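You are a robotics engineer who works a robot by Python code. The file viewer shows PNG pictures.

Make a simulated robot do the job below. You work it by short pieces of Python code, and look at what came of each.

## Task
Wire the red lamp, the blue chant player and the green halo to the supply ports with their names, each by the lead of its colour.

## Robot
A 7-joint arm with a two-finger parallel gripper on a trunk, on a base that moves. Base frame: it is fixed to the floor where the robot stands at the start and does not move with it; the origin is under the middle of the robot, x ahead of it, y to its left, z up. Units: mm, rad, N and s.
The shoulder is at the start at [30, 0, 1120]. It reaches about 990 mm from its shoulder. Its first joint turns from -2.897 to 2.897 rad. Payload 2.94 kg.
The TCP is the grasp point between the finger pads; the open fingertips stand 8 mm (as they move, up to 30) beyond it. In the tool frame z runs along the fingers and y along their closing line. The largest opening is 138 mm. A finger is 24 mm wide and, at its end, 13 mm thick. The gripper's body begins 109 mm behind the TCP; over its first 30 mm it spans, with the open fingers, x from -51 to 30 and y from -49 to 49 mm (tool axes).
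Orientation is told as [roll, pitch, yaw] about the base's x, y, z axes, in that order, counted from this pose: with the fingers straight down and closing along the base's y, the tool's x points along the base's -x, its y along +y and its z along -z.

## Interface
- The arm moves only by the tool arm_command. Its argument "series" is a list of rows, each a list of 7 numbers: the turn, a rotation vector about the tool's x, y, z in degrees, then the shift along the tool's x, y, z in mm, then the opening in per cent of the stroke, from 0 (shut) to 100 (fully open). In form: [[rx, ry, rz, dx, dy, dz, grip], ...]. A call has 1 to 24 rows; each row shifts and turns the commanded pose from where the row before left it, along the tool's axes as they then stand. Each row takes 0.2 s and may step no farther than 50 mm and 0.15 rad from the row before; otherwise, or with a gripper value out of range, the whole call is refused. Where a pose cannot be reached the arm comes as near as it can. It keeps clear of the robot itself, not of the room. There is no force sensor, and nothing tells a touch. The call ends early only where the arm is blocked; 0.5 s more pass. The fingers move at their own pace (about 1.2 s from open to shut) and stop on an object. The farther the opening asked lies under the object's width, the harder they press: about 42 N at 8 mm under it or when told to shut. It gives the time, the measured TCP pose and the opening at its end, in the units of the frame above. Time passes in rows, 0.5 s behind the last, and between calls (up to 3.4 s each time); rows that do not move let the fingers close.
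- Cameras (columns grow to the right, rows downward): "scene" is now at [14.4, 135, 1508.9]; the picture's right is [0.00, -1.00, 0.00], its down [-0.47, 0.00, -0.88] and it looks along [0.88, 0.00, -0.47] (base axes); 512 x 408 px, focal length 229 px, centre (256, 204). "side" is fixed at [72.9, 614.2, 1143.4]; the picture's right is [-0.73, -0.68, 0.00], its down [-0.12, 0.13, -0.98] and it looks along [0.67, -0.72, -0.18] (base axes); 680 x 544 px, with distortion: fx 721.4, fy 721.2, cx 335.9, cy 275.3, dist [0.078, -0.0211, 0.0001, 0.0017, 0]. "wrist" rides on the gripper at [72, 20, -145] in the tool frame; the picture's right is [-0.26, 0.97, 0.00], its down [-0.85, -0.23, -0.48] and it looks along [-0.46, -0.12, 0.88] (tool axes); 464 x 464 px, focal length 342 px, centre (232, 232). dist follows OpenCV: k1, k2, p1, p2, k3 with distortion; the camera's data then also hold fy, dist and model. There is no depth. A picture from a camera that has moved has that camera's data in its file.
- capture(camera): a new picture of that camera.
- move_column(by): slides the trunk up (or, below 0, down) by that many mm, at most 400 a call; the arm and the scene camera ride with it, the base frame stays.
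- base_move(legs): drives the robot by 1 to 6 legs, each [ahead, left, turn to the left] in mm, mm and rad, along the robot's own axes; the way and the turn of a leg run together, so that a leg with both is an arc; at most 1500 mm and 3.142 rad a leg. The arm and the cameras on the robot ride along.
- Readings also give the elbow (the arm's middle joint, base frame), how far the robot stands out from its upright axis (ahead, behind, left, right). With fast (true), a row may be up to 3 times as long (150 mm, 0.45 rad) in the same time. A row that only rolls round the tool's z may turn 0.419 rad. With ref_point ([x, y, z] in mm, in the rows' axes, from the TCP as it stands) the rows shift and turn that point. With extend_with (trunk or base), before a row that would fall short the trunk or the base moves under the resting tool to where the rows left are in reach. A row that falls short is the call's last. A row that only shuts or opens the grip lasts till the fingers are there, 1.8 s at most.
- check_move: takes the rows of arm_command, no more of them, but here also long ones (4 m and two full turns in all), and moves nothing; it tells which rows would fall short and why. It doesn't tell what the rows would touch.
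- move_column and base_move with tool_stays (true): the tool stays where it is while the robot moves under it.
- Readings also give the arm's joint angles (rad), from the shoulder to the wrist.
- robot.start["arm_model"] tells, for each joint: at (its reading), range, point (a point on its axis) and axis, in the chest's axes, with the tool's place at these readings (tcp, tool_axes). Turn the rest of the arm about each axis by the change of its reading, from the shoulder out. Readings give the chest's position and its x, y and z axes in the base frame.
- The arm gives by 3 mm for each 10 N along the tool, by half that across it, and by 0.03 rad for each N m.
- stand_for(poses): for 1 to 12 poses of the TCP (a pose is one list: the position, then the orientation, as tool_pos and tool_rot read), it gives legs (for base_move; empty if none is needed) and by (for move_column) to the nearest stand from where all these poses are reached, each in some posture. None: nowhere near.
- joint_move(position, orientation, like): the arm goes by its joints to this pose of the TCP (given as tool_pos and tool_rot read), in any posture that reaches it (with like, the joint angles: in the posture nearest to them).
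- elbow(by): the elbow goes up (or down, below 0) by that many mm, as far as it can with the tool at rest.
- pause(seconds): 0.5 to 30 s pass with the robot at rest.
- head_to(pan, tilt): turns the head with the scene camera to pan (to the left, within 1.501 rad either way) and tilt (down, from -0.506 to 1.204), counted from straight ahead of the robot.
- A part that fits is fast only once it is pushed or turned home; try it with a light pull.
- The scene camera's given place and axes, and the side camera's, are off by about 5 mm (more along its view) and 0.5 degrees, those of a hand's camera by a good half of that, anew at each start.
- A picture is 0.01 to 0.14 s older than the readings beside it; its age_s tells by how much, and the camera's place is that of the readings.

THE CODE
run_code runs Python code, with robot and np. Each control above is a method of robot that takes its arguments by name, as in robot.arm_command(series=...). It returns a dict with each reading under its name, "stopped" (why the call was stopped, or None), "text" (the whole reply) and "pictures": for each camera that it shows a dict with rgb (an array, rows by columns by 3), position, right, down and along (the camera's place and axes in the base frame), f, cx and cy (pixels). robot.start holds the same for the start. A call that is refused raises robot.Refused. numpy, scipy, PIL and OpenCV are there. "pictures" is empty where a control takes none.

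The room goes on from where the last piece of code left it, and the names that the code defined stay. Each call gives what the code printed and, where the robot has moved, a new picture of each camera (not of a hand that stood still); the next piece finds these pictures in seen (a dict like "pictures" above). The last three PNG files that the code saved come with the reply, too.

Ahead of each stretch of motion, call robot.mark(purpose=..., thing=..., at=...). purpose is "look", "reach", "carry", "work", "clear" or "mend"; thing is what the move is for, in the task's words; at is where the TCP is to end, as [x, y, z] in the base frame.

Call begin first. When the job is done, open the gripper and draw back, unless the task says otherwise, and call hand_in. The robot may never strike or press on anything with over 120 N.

Request:
begin()

```text
The code runs in /workdir/runs/start0.
clock: 0.0
tool_pos: [210.4, -269.0, 1097.5]
tool_rot: [0.0, 0.0, 0.0]
grip_width: 137.8
joint angles: [0.335, -0.147, -0.588, 2.112, -0.089, 1.152, -0.883]
elbow: [1.6, -11.1, 1479.6]
trunk travel left (down, up): [-341.0, 113.0]
robot x, y, heading: [-0.6, 2.1, 0.005]
stands out: [283.0, 283.0, 283.0, 363.0]
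chest position: [-0.1, -1.1, 1120.4]
chest axes: [[1.0, 0.0, 0.0], [0.0, 1.0, 0.0], [0.0, 0.0, 1.0]]
head pan, tilt: [0.0, 0.485]
at 0 s; pictures: scene, wrist, side
```

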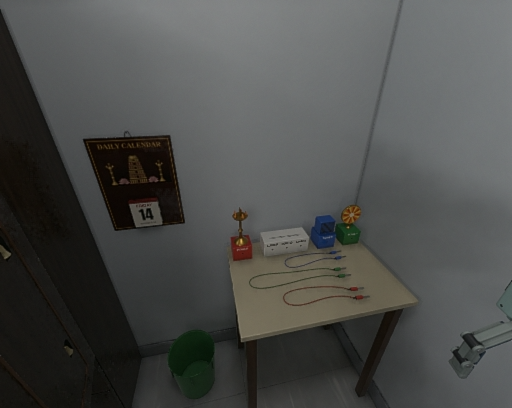

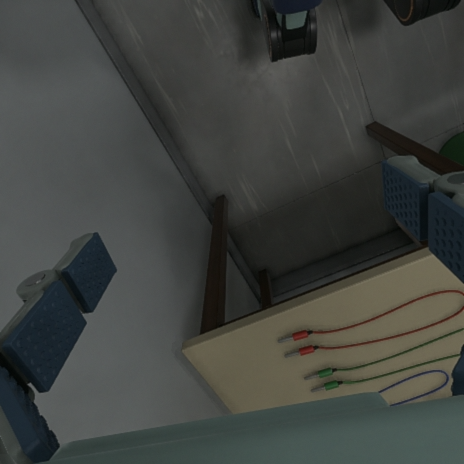

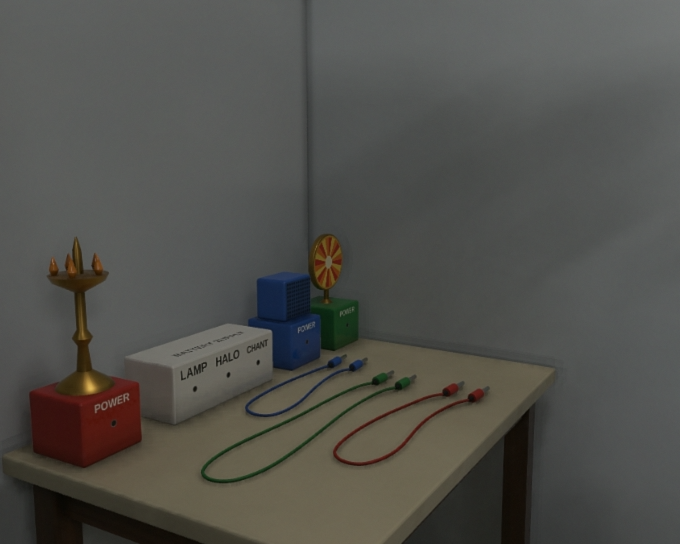

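```python
import pprint
from PIL import Image
st=robot.start
for k,v in st.items():
    if k=='pictures':
        for c,p in v.items():
            print(c,{kk:(vv if kk!='rgb' else vv.shape) for kk,vv in p.items()})
    else: pprint.pprint({k:v})
def show(p,name,box=None,s=3,gain=1.6):
    im=Image.fromarray(np.clip(p['rgb'].astype(float)*gain,0,255).astype(np.uint8))
    if box: im=im.crop(box)
    im=im.resize((int(im.width*s),int(im.height*s)),Image.BICUBIC); im.save(name)
show(st['pictures']['scene'],'a.png',(215,190,425,350),6)
show(st['pictures']['side'],'b.png',(0,220,560,544),2.5)
```

```text
{'stopped': None}
{'text': 'clock: 0.0\n'
         'tool_pos: [210.4, -269.0, 1097.5]\n'
         'tool_rot: [0.0, 0.0, 0.0]\n'
         'grip_width: 137.8\n'
         'joint angles: [0.335, -0.147, -0.588, 2.112, -0.089, 1.152, -0.883]\n'
         'elbow: [1.6, -11.1, 1479.6]\n'
         'trunk travel left (down, up): [-341.0, 113.0]\n'
         'robot x, y, heading: [-0.6, 2.1, 0.005]\n'
         'stands out: [283.0, 283.0, 283.0, 363.0]\n'
         'chest position: [-0.1, -1.1, 1120.4]\n'
         'chest axes: [[1.0, 0.0, 0.0], [0.0, 1.0, 0.0], [0.0, 0.0, 1.0]]\n'
         'head pan, tilt: [0.0, 0.485]'}
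{'clock': 0.0}
{'tool_pos': [210.4, -269.0, 1097.5]}
{'tool_rot': [0.0, 0.0, 0.0]}
{'grip_width': 137.8}
{'joint angles': [0.335, -0.147, -0.588, 2.112, -0.089, 1.152, -0.883]}
{'elbow': [1.6, -11.1, 1479.6]}
{'trunk travel left (down, up)': [-341.0, 113.0]}
{'robot x, y, heading': [-0.6, 2.1, 0.005]}
{'stands out': [283.0, 283.0, 283.0, 363.0]}
{'chest position': [-0.1, -1.1, 1120.4]}
{'chest axes': [[1.0, 0.0, 0.0], [0.0, 1.0, 0.0], [0.0, 0.0, 1.0]]}
{'head pan, tilt': [0.0, 0.485]}
scene {'position': array([  14.4,  135. , 1508.9]), 'right': array([ 0., -1.,  0.]), 'down': array([-0.4669,  0.    , -0.8843]), 'along': array([ 0.8843,  0.    , -0.4669]), 'f': 229.3, 'cx': 256.0, 'cy': 204.0, 'age_s': 0.107, 'rgb': (408, 512, 3)}
wrist {'position': array([ 137.3, -249.3, 1243.1]), 'right': array([2.614e-01, 9.653e-01, 6.000e-04]), 'down': array([ 0.8482, -0.23  ,  0.4771]), 'along': array([ 0.4606, -0.1243, -0.8788]), 'f': 342.2, 'cx': 232.0, 'cy': 232.0, 'age_s': 0.13, 'rgb': (464, 464, 3)}
side {'position': array([  72.9,  614.2, 1143.4]), 'right': array([-0.7326, -0.6807,  0.    ]), 'down': array([-0.1211,  0.1303, -0.9841]), 'along': array([ 0.6698, -0.7209, -0.1779]), 'f': 721.4, 'cx': 335.9, 'cy': 275.3, 'fy': 721.2, 'dist': array([ 0.078 , -0.0211,  0.0001,  0.0017,  0.    ]), 'model': 'radial', 'age_s': 0.113, 'rgb': (544, 680, 3)}
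{'arm_model': {'at': [0.33475,
                      -0.14643,
                      -0.58887,
                      2.11255,
                      -0.08866,
                      1.15227,
                      -0.88244],
               'axis': [[0.0, 0.0, -1.0],
                        [0.3285, 0.9445, 0.0],
                        [-0.1378, 0.0479, 0.9893],
                        [0.7921, 0.6049, 0.0811],
                        [0.5805, -0.7058, -0.4061],
                        [0.7723, 0.6352, 0.0001],
                        [0.0003, -0.0002, -1.0]],
               'point': [[30.0, 0.0, -140.0],
                         [30.0, 0.0, 0.0],
                         [15.1, 5.2, 106.8],
                         [0.7, -9.9, 360.3],
                         [72.2, -101.6, 345.9],
                         [210.3, -269.6, 249.3],
                         [210.4, -269.6, 179.3]],
               'range': [[-2.86234, 2.86234],
                         [-1.46608, 2.05949],
                         [-2.56563, 2.56563],
                         [0.03491, 2.56563],
                         [-2.86234, 2.86234],
                         [-2.00713, 2.00713],
                         [-3.00197, 3.00197]],
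               'slides': [False, False, False, False, False, False, False],
               'tcp': [210.4, -269.6, -22.7],
               'tool_axes': [[-1.0, 0.0, -0.0003],
                             [0.0, 1.0, -0.0002],
                             [0.0003, -0.0002, -1.0]]}}
at 0 s; pictures: a.png, b.png
```

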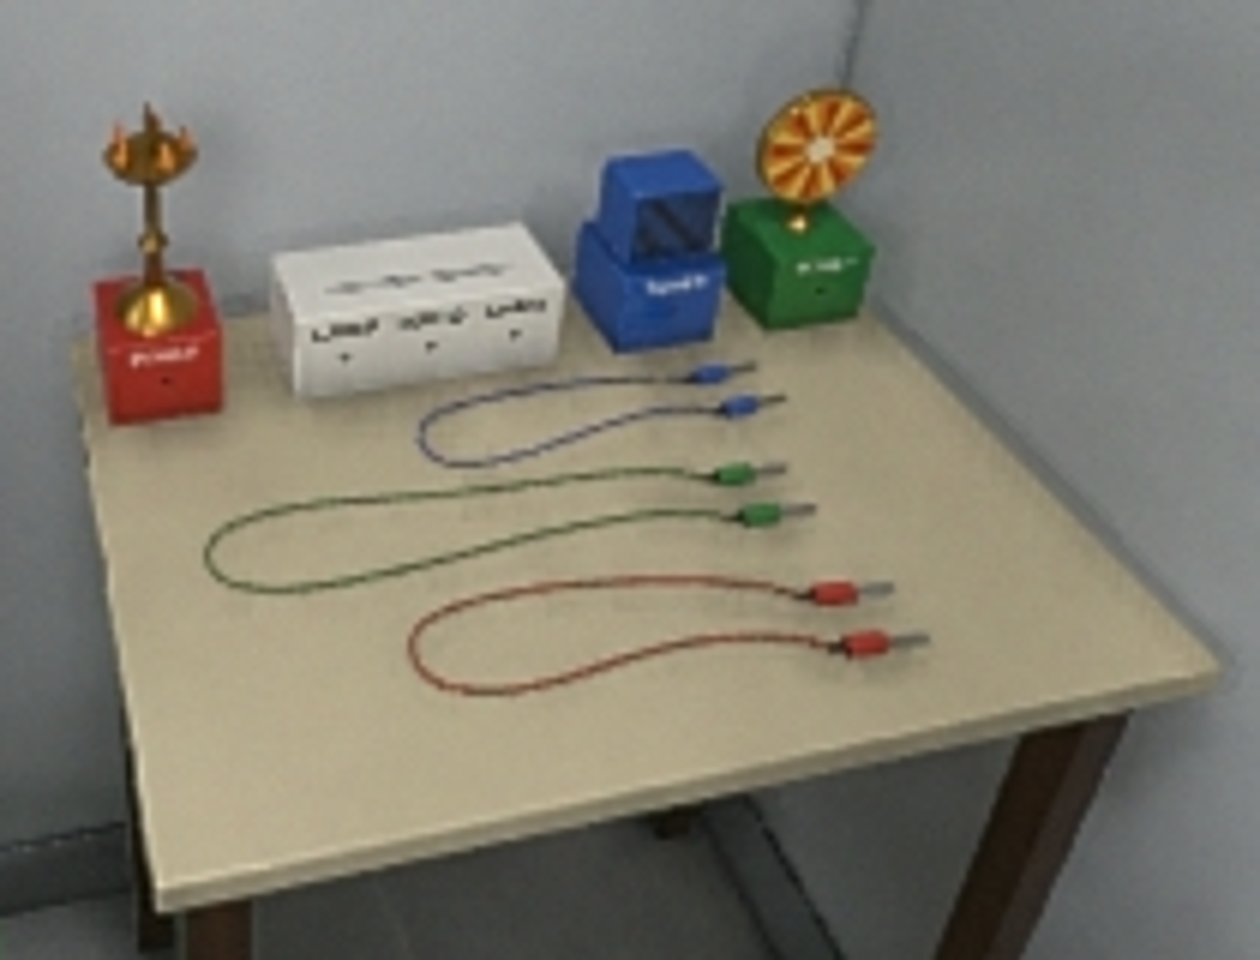

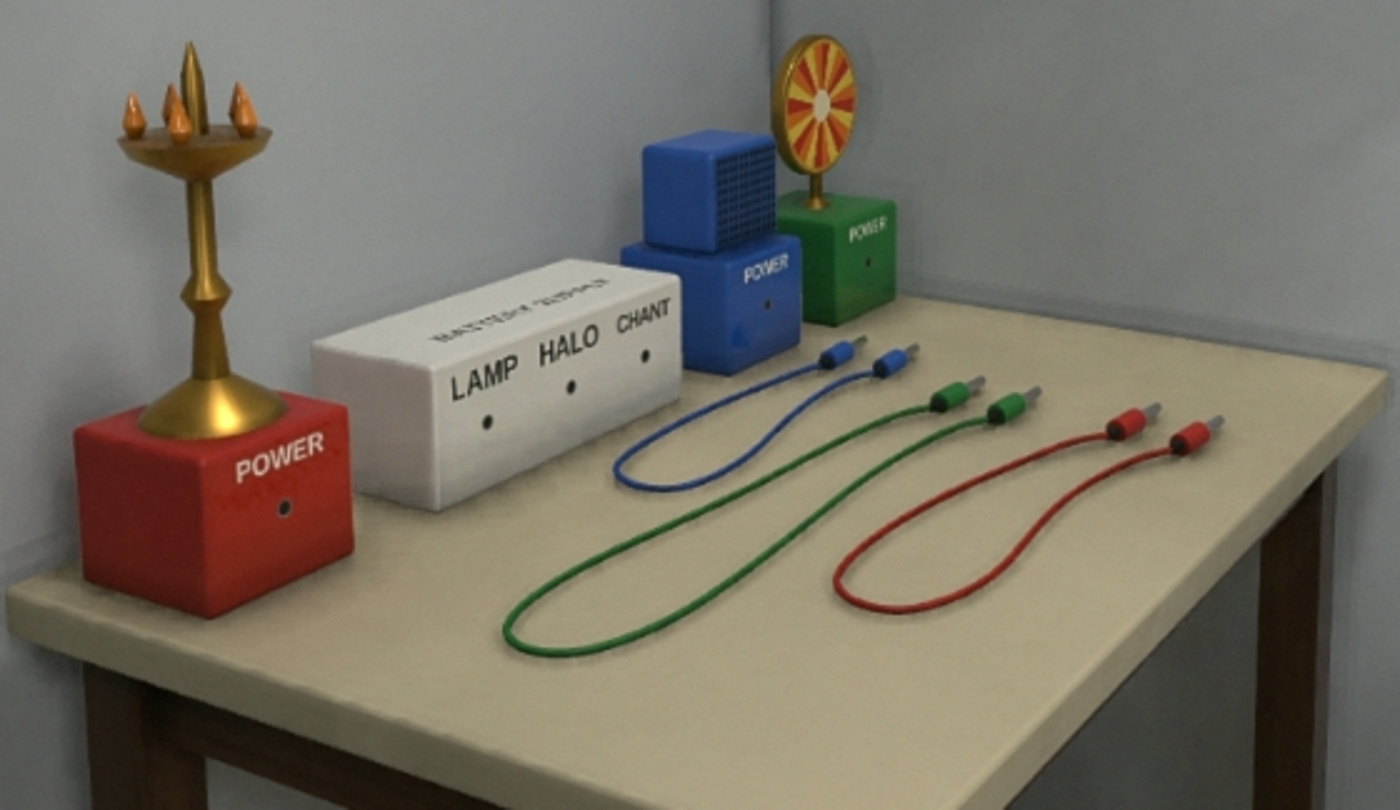

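```python
import cv2
from scipy.spatial.transform import Rotation as Rot
from scipy.optimize import least_squares
np.set_printoptions(precision=2,suppress=True,linewidth=150)
def cap(c,n=4):
    ps=[robot.capture(camera=c)['pictures'][c] for i in range(n)]
    p=dict(ps[-1]); p['rgb']=np.mean([q['rgb'].astype(float) for q in ps],0); return p
def Rc(p): 
    M=np.array([p['right'],p['down'],p['along']],float); u,s,vt=np.linalg.svd(M); return u@vt
def Kc(p): return np.array([[p['f'],0,p['cx']],[0,p.get('fy',p['f']),p['cy']],[0,0,1.]])
def ray(p,uv):
    x=cv2.undistortPoints(np.array([[uv]],float),Kc(p),np.array(p.get('dist',np.zeros(5)),float))[0,0]
    d=Rc(p).T@np.array([x[0],x[1],1]); return np.array(p['position'],float),d/np.linalg.norm(d)
def proj(p,X):
    X=np.atleast_2d(np.array(X,float)); c=(X-p['position'])@Rc(p).T
    x=c[:,0]/c[:,2]; y=c[:,1]/c[:,2]
    if 'dist' in p:
        k1,k2,p1,p2,k3=p['dist']; r2=x*x+y*y; g=1+k1*r2+k2*r2**2+k3*r2**3
        x,y=x*g+2*p1*x*y+p2*(r2+2*x*x), y*g+p1*(r2+2*y*y)+2*p2*x*y
    return np.c_[p['f']*x+p['cx'],p.get('fy',p['f'])*y+p['cy']]
def tri(*obs):
    A=np.zeros((3,3));b=np.zeros(3);rs=[]
    for p,uv in obs:
        o,d=ray(p,uv);M=np.eye(3)-np.outer(d,d);A+=M;b+=M@o;rs.append((o,M))
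    X=np.linalg.solve(A,b); return X,[round(float(np.linalg.norm(M@(X-o))),1) for o,M in rs]
def onz(p,uv,z):
    o,d=ray(p,uv); return o+d*(z-o[2])/d[2]
from PIL import ImageDraw
def zoom(p,name,box=None,s=4,gain=1.6,pts=None,step=None,gamma=1.0):
    # coords: pixel i covers [i,i+1]
    a=255*np.clip(p['rgb'].astype(float)*gain/255,0,1)**gamma
    im=Image.fromarray(a.astype(np.uint8))
    if box is None: box=(0,0,im.width,im.height)
    box=tuple(int(round(b)) for b in box)
    im=im.crop(box); im=im.resize((int(im.width*s),int(im.height*s)),Image.BICUBIC)
    d=ImageDraw.Draw(im)
    if step:
        for u in range((box[0]//step+1)*step,box[2],step):
            d.line([((u-box[0])*s,0),((u-box[0])*s,8)],fill=(255,255,0)); d.text(((u-box[0])*s+2,8),str(u),fill=(255,255,0))
        for v in range((box[1]//step+1)*step,box[3],step):
            d.line([(0,(v-box[1])*s),(8,(v-box[1])*s)],fill=(255,255,0)); d.text((10,(v-box[1])*s-4),str(v),fill=(255,255,0))
    if pts is not None:
        for u,v in pts:
            x,y=(u-box[0])*s,(v-box[1])*s; d.line([(x-4,y),(x+4,y)],fill=(0,255,255)); d.line([(x,y-4),(x,y+4)],fill=(0,255,255))
    if name: im.save(name)
    return im
S0=cap('scene',6);D0=cap('side',6);W0=cap('wrist',6)
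def sc(x,y): return (215+x/6,190+y/6)
def sd(x,y): return (x/2.5,220+y/2.5)
P={'lampH':((166,381),(284,508)),'LAMP':((346,357),(487,422)),'HALO':((432,346),(571,387)),'CHANT':((515,334),(645,356)),'chantH':((672,312),(768,304)),'haloH':((821,290),(868,262)),
'b1':((710,374),(838,354)),'b2':((741,406),(890,363)),'g1':((735,474),(951,396)),'g2':((760,515),(1008,407)),'r1':((834,594),(1128,424)),'r2':((868,643),(1191,438)),
'tabFR':((1219,661),(1387,372)),'tabBL':((72,345),(8,590)),'supFLb':((297,400),(438,511)),'supFLt':((293,316),(434,368)),'supFRt':((562,287),(680,276)),'lampFLb':((112,423),(210,618)),'lampFRb':((223,411),(354,553)),'lamptop':((149,101),(191,41)),'halo':((820,149),(822,105))}
for k,(a,b) in P.items(): print(k,*tri((S0,sc(*a)),(D0,sd(*b))))
zoom(S0,'a.png',(215,190,425,350),6,step=10);zoom(D0,'b.png',(170,260,520,440),4,step=20);zoom(W0,'c.png',(170,260,464,430),4,step=20)
```

```text
lampH [830.48 193.69 818.37] [4.6, 4.6]
LAMP [859.15  55.34 818.4 ] [4.3, 4.3]
HALO [872.16 -13.05 818.8 ] [4.3, 4.3]
CHANT [885.74 -80.76 819.44] [4.7, 4.7]
chantH [ 912.42 -212.82  820.47] [5.0, 5.0]
haloH [ 941.09 -344.62  820.63] [5.6, 5.6]
b1 [ 871.31 -236.72  789.39] [6.0, 6.0]
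b2 [ 836.77 -250.61  787.01] [5.6, 5.6]
g1 [ 761.53 -222.17  788.35] [5.9, 5.9]
g2 [ 720.22 -226.39  789.68] [5.8, 5.8]
r1 [ 651.13 -252.19  788.96] [6.0, 6.0]
r2 [ 612.88 -259.45  787.94] [6.1, 6.1]
tabFR [ 602.46 -478.03  781.  ] [8.2, 8.2]
tabBL [932.07 279.91 774.36] [2.3, 2.3]
supFLb [852.89  92.95 780.51] [4.5, 4.5]
supFLt [849.46  96.38 862.51] [6.9, 6.9]
supFRt [ 889.91 -114.28  862.44] [4.5, 4.5]
lampFLb [826.63 235.85 779.39] [5.4, 5.4]
lampFRb [841.52 150.89 778.99] [4.8, 4.8]
lamptop [ 873.21  202.45 1038.92] [3.0, 3.0]
halo [ 978.03 -335.06  934.9 ] [5.3, 5.3]
at 0 s; pictures: a.png, b.png, c.png
```

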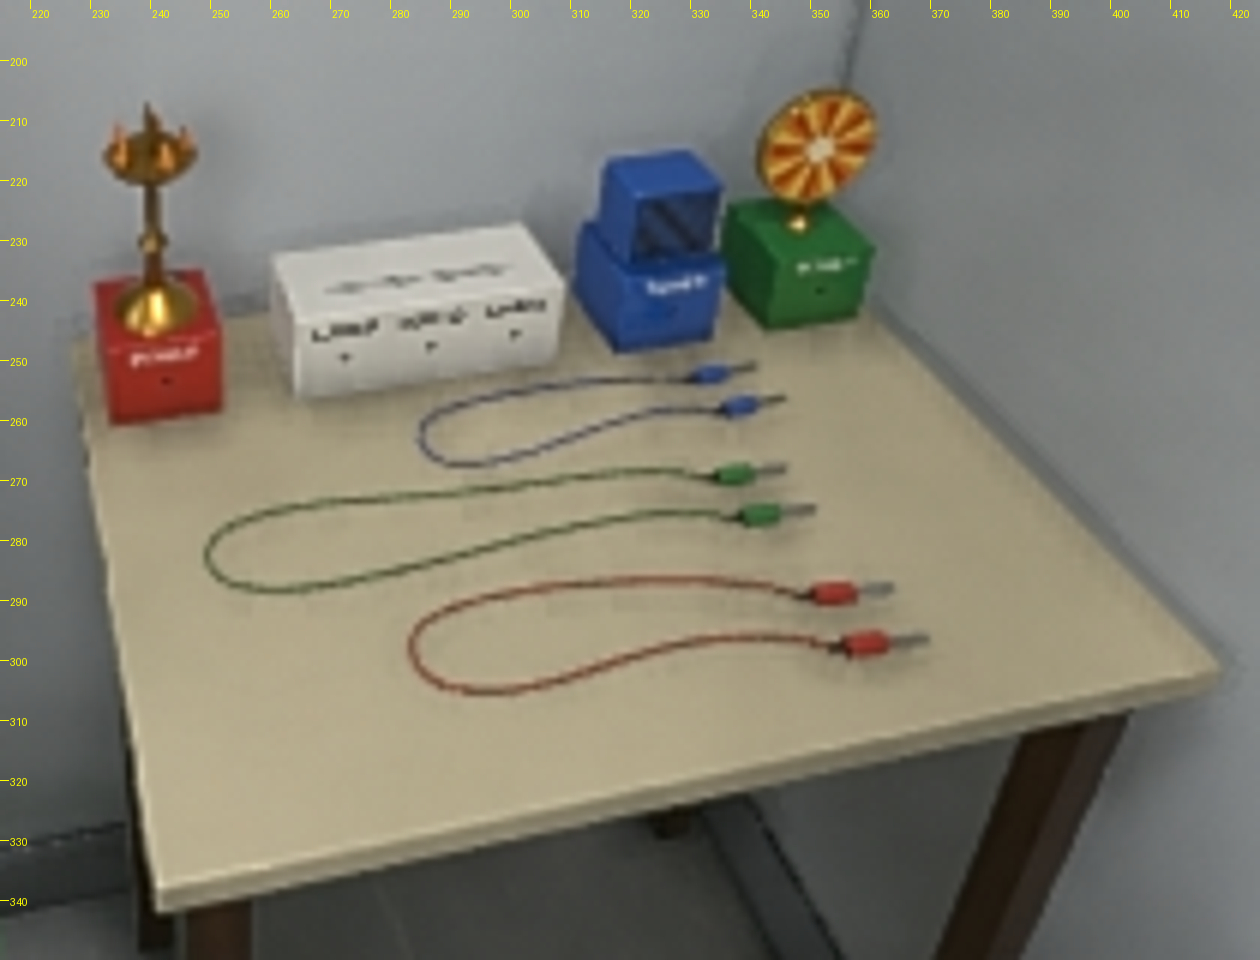

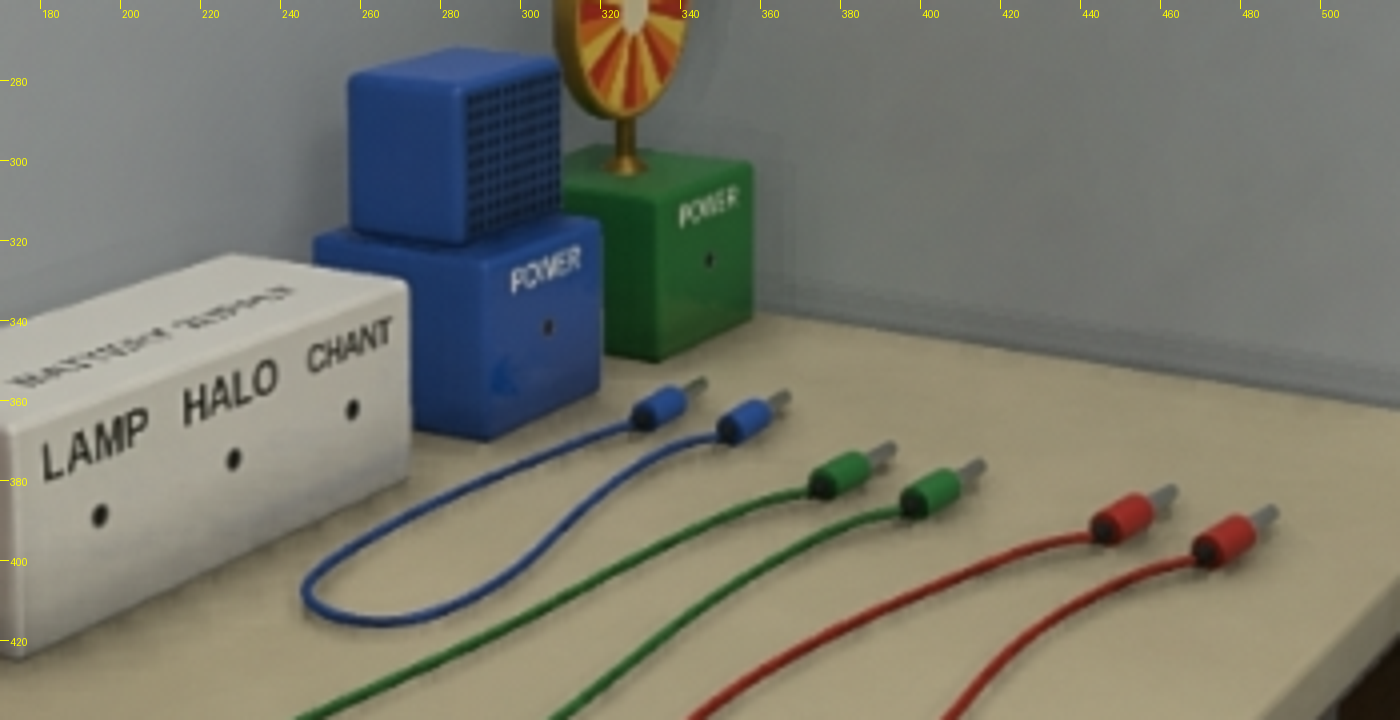

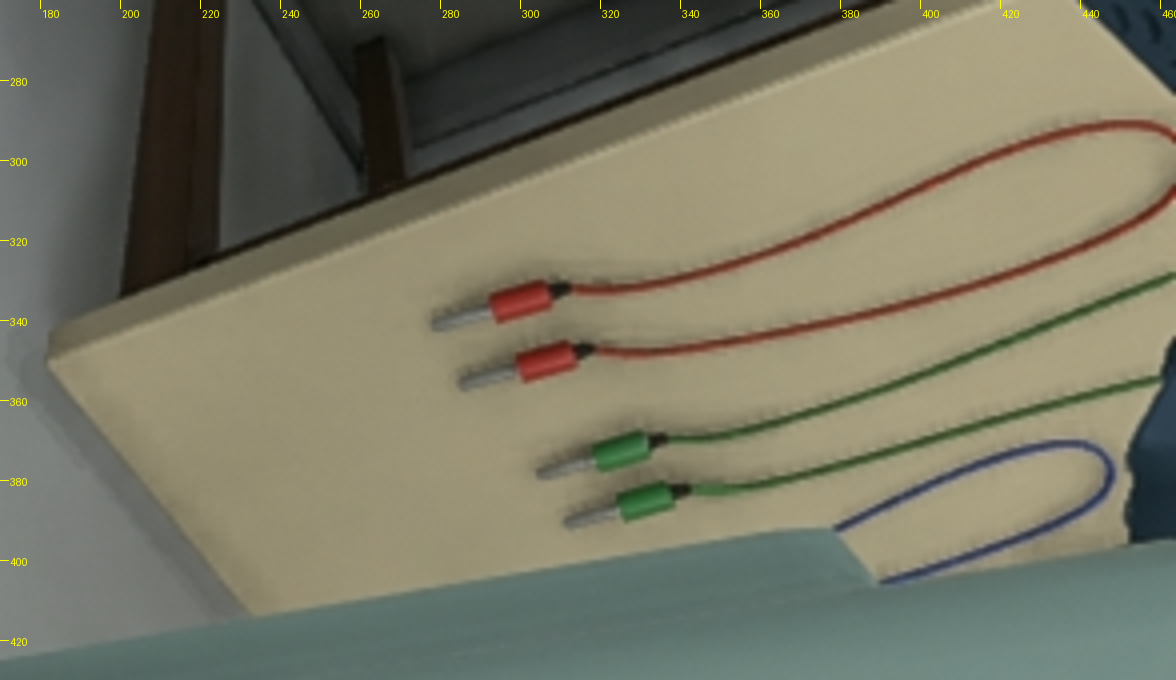

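```python
TH=np.radians(11.5)
def setframe(th):
    global TH,NV,RU
    TH=th; NV=np.array([np.cos(th),np.sin(th),0]); RU=np.array([np.sin(th),-np.cos(th),0])
setframe(TH)
def uvz(X): X=np.array(X,float); return np.array([X@RU,X@NV,X[2]])
def xyz(u,v,z): return u*RU+v*NV+np.array([0,0,z])
P2={'cubeFLt':((633,204),(716,152)),'cubeFRt':((722,190),(775,138)),'cubeBLt':((604,160),(642,150)),'chFLb':((617,353),(729,375)),'chFRb':((715,341),(802,343)),'chFRt':((724,262),(801,238)),
'haFLb':((765,329),(836,326)),'haFRb':((858,317),(895,301)),'haFRt':((875,245),(895,202)),'lampFRt':((224,330),(348,404)),'lampBLt':((94,283),(75,430)),'flame':((163,156),(180,125)),'knob':((152,243),(207,294)),'tabBR':((872,300),(900,297))}
for k,(a,b) in {**P,**P2}.items():
    X,e=tri((S0,sc(*a)),(D0,sd(*b))); print(k,uvz(X),e)
print('front left corner',uvz(onz(S0,sc(158,892),780)), 'FR',uvz(onz(S0,sc(1219,661),780)))
for q in [(420,440),(206,555),(410,650)]: print('loop',uvz(onz(S0,sc(*q),782)))
print('floor wall',uvz(onz(S0,(350,362),0)),uvz(onz(S0,(362,385),0)),uvz(onz(W0,(110,65),0)),uvz(onz(W0,(205,208),0)))
R0=np.diag([-1.,1,-1])
def Rtool(rpy): return Rot.from_euler('xyz',rpy).as_matrix()@R0
def rpy_of(R): return Rot.from_matrix(R@R0.T).as_euler('xyz')
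print(Rtool([0,-np.radians(25),TH]))
tilt=np.radians(25)
poses=[]
for u in [-24,256,526]:
    R=Rtool([0,-tilt,TH]); poses.append(list(xyz(u,840,820)-R[:,2]*25)+[0,-tilt,TH])
for u,v in [(406,807),(370,702),(377,549)]:
    R=Rtool([0,-tilt,TH-np.pi/2]); poses.append(list(xyz(u,v,788)-R[:,2]*25)+[0,-tilt,TH-np.pi/2])
print(robot.stand_for(poses=[[float(x) for x in p] for p in poses]))
zoom(S0,'a.png',(400,260,512,408),6,step=10,gain=2);zoom(W0,'b.png',None,2.5,step=20,gain=2);zoom(S0,'c.png',None,2.5,step=20,gain=2)
```

```text
lampH [-24.23 852.43 818.37] [4.6, 4.6]
LAMP [117.06 852.94 818.4 ] [4.3, 4.3]
HALO [186.67 852.05 818.8 ] [4.3, 4.3]
CHANT [255.73 851.86 819.44] [4.7, 4.7]
chantH [390.46 851.67 820.47] [5.0, 5.0]
haloH [525.32 853.49 820.63] [5.6, 5.6]
b1 [405.68 806.63 789.39] [6.0, 6.0]
b2 [412.4  770.01 787.01] [5.6, 5.6]
g1 [369.54 701.95 788.35] [5.9, 5.9]
g2 [365.44 660.63 789.68] [5.8, 5.8]
r1 [376.94 587.78 788.96] [6.0, 6.0]
r2 [376.43 548.85 787.94] [6.1, 6.1]
tabFR [588.55 495.06 781.  ] [8.2, 8.2]
tabBL [-88.47 969.16 774.36] [2.3, 2.3]
supFLb [ 78.95 854.3  780.51] [4.5, 4.5]
supFLt [ 74.91 851.63 862.51] [6.9, 6.9]
supFRt [289.41 849.27 862.44] [4.5, 4.5]
lampFLb [-66.31 857.06 779.39] [5.4, 5.4]
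lampFRb [ 19.91 854.71 778.99] [4.8, 4.8]
lamptop [ -24.3   896.04 1038.92] [3.0, 3.0]
halo [523.32 891.59 934.9 ] [5.3, 5.3]
cubeFLt [341.89 856.25 930.43] [2.5, 2.5]
cubeFRt [422.12 864.62 926.98] [3.4, 3.4]
cubeBLt [351.5  925.58 925.29] [5.1, 5.1]
chFLb [350.04 856.15 781.21] [5.2, 5.2]
chFRb [436.9  854.59 781.02] [5.3, 5.3]
chFRt [432.28 854.13 859.18] [7.7, 7.7]
haFLb [484.66 857.32 782.17] [6.8, 6.8]
haFRb [572.9  858.71 779.98] [7.0, 7.0]
haFRt [567.78 855.36 858.1 ] [6.0, 6.0]
lampFRt [ 21.81 856.49 856.14] [4.9, 4.9]
lampBLt [-68.24 940.73 854.21] [3.5, 3.5]
flame [-17.33 909.25 991.69] [3.9, 3.9]
knob [-26.03 894.76 917.57] [3.6, 3.6]
tabBR [598.01 872.43 778.67] [11.7, 11.7]
front left corner [-85.85 492.3  780.  ] FR [592.97 505.34 780.  ]
loop [159.1  796.37 782.  ]
loop [-19.91 716.99 782.  ]
loop [ 93.56 613.79 782.  ]
floor wall [591.04 699.36   0.  ] [590.51 576.27   0.  ] [651.47 -45.49   0.  ] [621.08 542.85   0.  ]
[[-0.89 -0.2   0.41]
 [-0.18  0.98  0.08]
 [-0.42  0.   -0.91]]
{'stopped': None, 'text': 'legs: [[300.0, -225.0, 0.0]]\nby: 0.0', 'legs': [[300.0, -225.0, 0.0]], 'by': 0.0, 'pictures': {}}
at 0 s; pictures: scene, wrist, side, a.png, b.png, c.png
```

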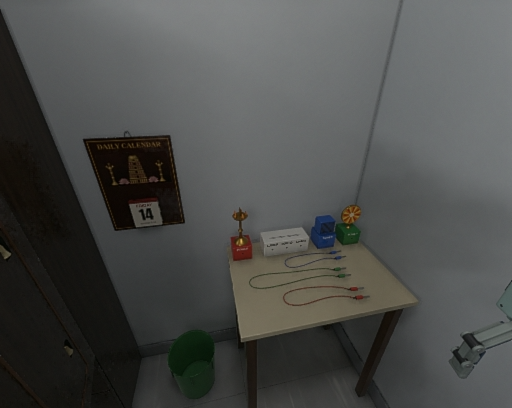

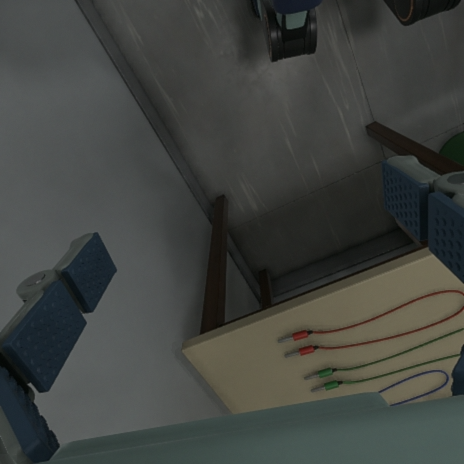

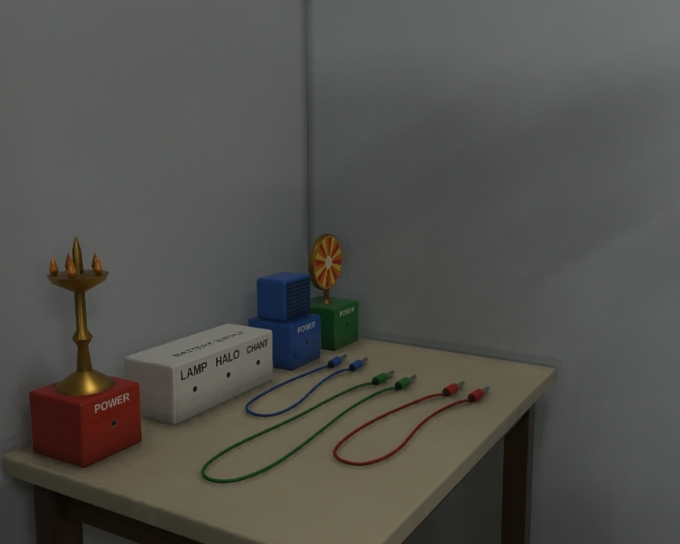

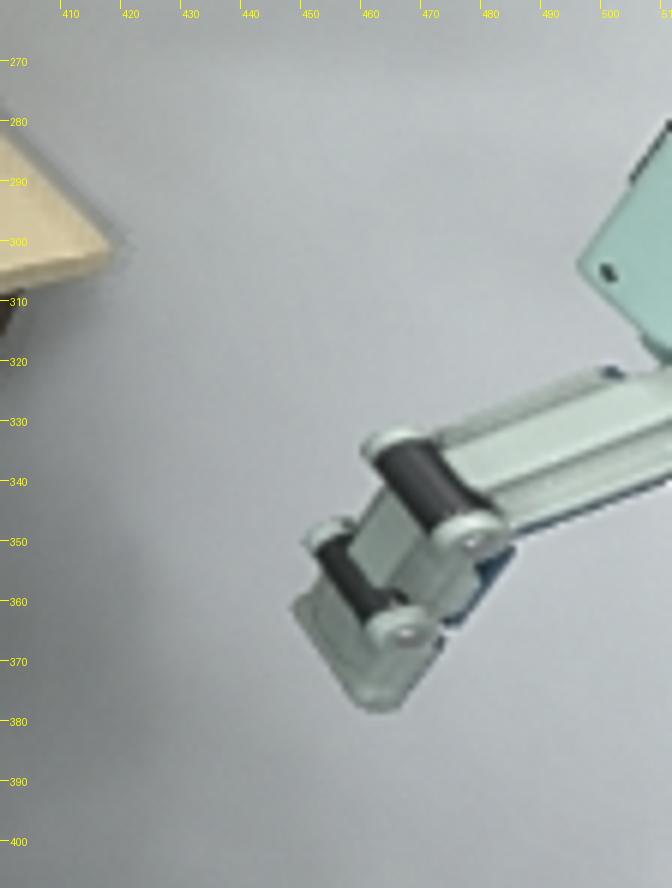

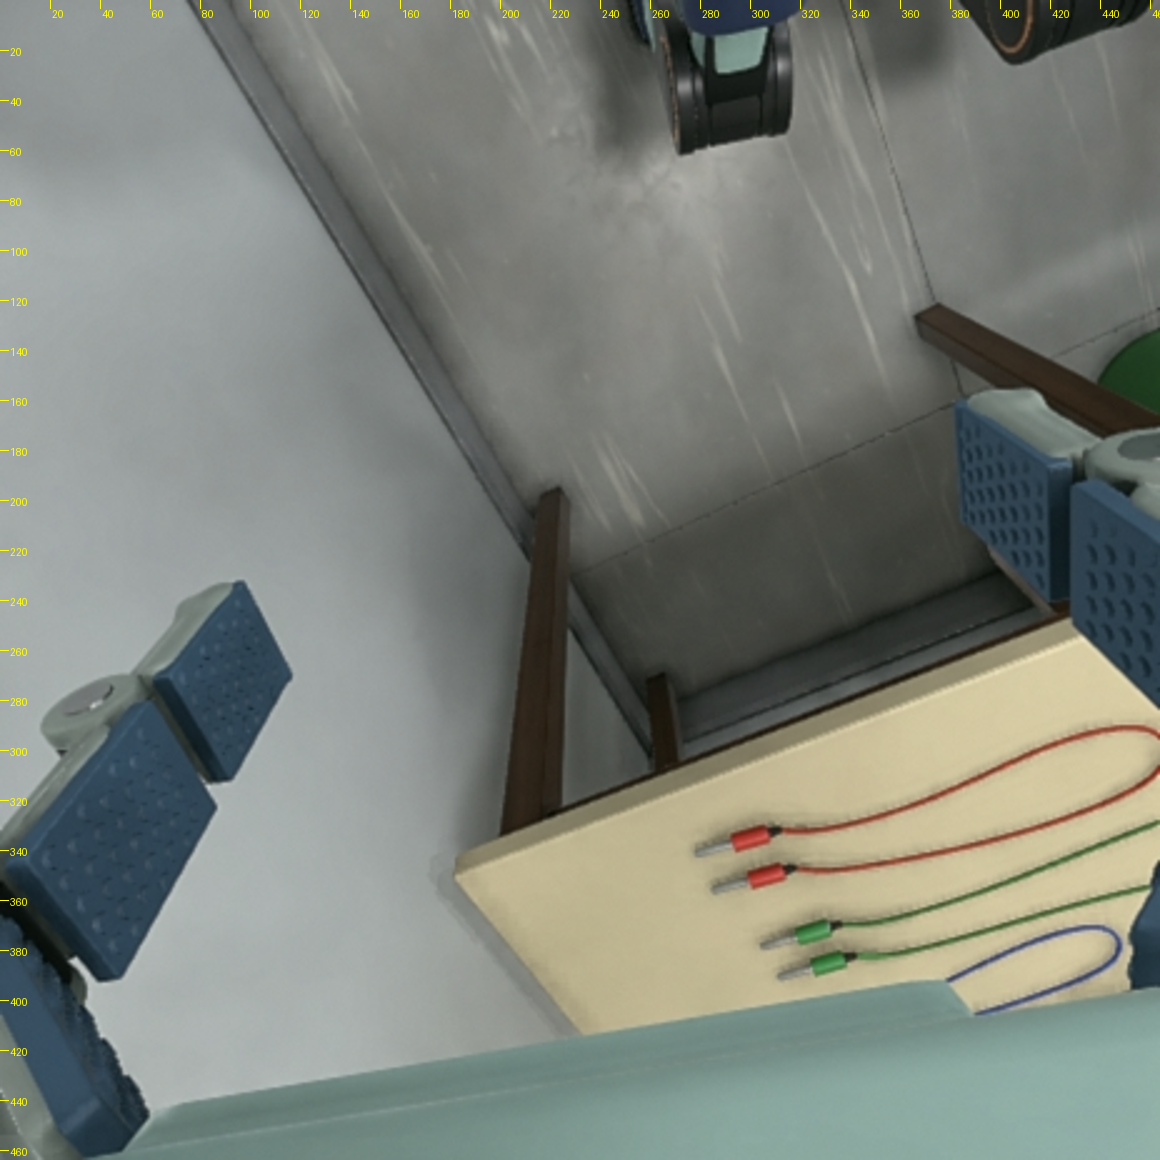

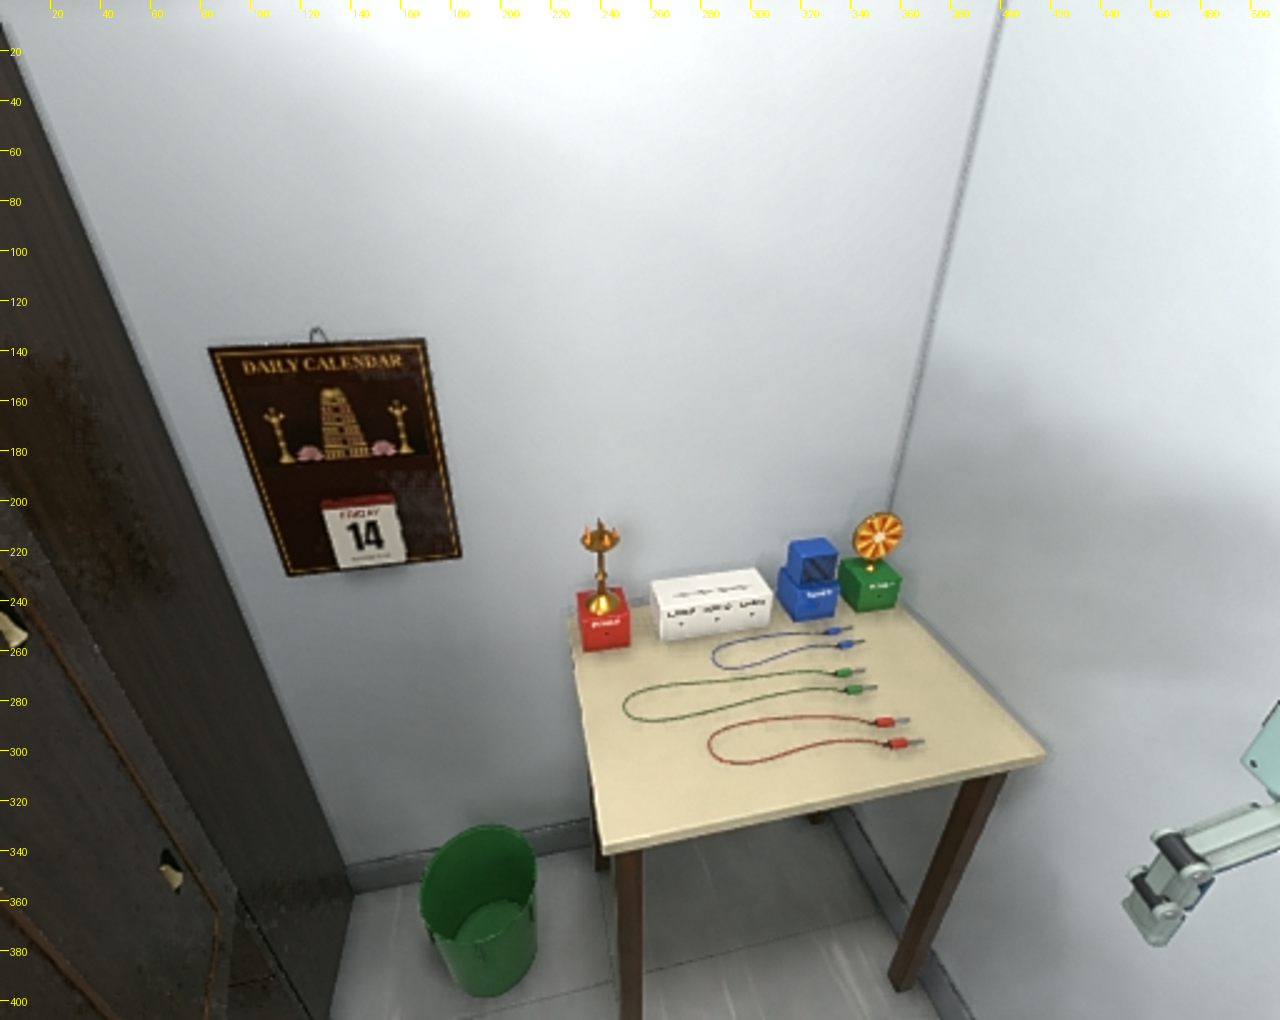

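```python
LOG=[]
def state(r):
    global CUR
    CUR=r; LOG.append(r['text'])
    p=np.array(r['tool_pos']); 
    print('t',r['clock'],'stopped',r['stopped'],'uvz',uvz(p),'rpy deg',np.degrees(r['tool_rot']),'w',r['grip_width'],'q',r['joint angles'],'elbow',uvz(r['elbow']))
def Ttool(r): return np.array(r['tool_pos'],float),Rtool(r['tool_rot'])
tgt=xyz(180,175,0); th=TH
V=np.array([[np.sin(th),-(1-np.cos(th))],[1-np.cos(th),np.sin(th)]])/th
a,l=np.linalg.solve(V,tgt[:2]); print(a,l)
end=tgt+Rot.from_euler('z',th).apply([210.4,-269,1097.5])
robot.mark(purpose='reach',thing='red lead',at=[float(x) for x in end])
r=robot.base_move(legs=[[float(a),float(l),float(th)]]); print(r['text']); state(r)
```

```text
192.4762637988649 -161.83293347226567
clock: 3.4
tool_pos: [465.9, -362.2, 1098.0]
tool_rot: [0.001, 0.0, 0.205]
grip_width: 137.8
joint angles: [0.007, -0.197, -0.867, 2.112, -0.162, 1.164, -0.799]
elbow: [195.8, -169.2, 1476.3]
trunk travel left (down, up): [-340.0, 113.0]
robot x, y, heading: [204.4, -140.1, 0.205]
stands out: [283.0, 283.0, 283.0, 362.0]
chest position: [205.6, -140.0, 1119.9]
chest axes: [[0.9791, 0.2034, 0.0002], [-0.2034, 0.9791, -0.0003], [-0.0002, 0.0003, 1.0]]
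head pan, tilt: [0.0, 0.485]
t 3.4 stopped None uvz [ 447.81  384.34 1098.  ] rpy deg [ 0.06  0.   11.75] w 137.8 q [0.007, -0.197, -0.867, 2.112, -0.162, 1.164, -0.799] elbow [ 204.84  158.14 1476.3 ]
at 3 s; pictures: scene, wrist, side
```

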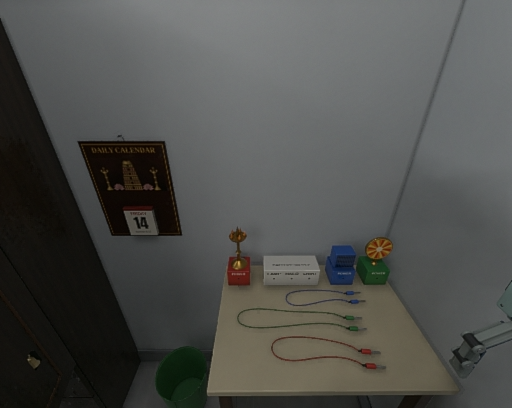

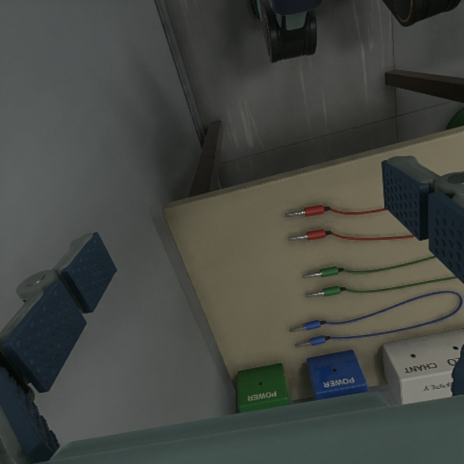

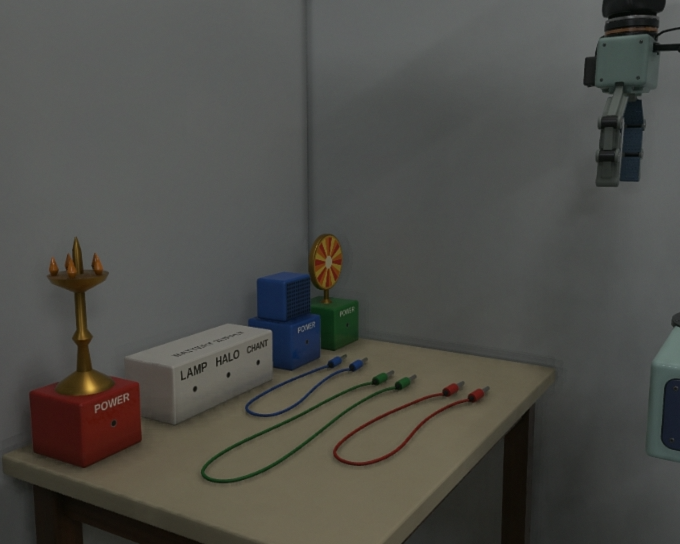

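```python
def capw(n=4):
    rs=[robot.capture(camera='wrist') for i in range(n)]
    p=dict(rs[-1]['pictures']['wrist']); p['rgb']=np.mean([q['pictures']['wrist']['rgb'].astype(float) for q in rs],0)
    return p
print(robot.capture(camera='wrist')['text'])
S1=cap('scene',4);D1=cap('side',4);W1=cap('wrist',4)
print({k:v for k,v in W1.items() if k!='rgb'})
zoom(S1,'a.png',(200,220,470,400),5,step=10);zoom(D1,'b.png',(540,0,680,200),5,step=20,gain=2);zoom(W1,'c.png',(220,190,464,420),5,step=10,gain=2)
```

```text
taken
{'position': array([ 392.3, -356.4, 1243.2]), 'right': array([0.06, 1.  , 0.  ]), 'down': array([ 0.88, -0.05,  0.48]), 'along': array([ 0.48, -0.03, -0.88]), 'f': 342.2, 'cx': 232.0, 'cy': 232.0, 'age_s': 0.128}
at 3 s; pictures: a.png, b.png, c.png
```

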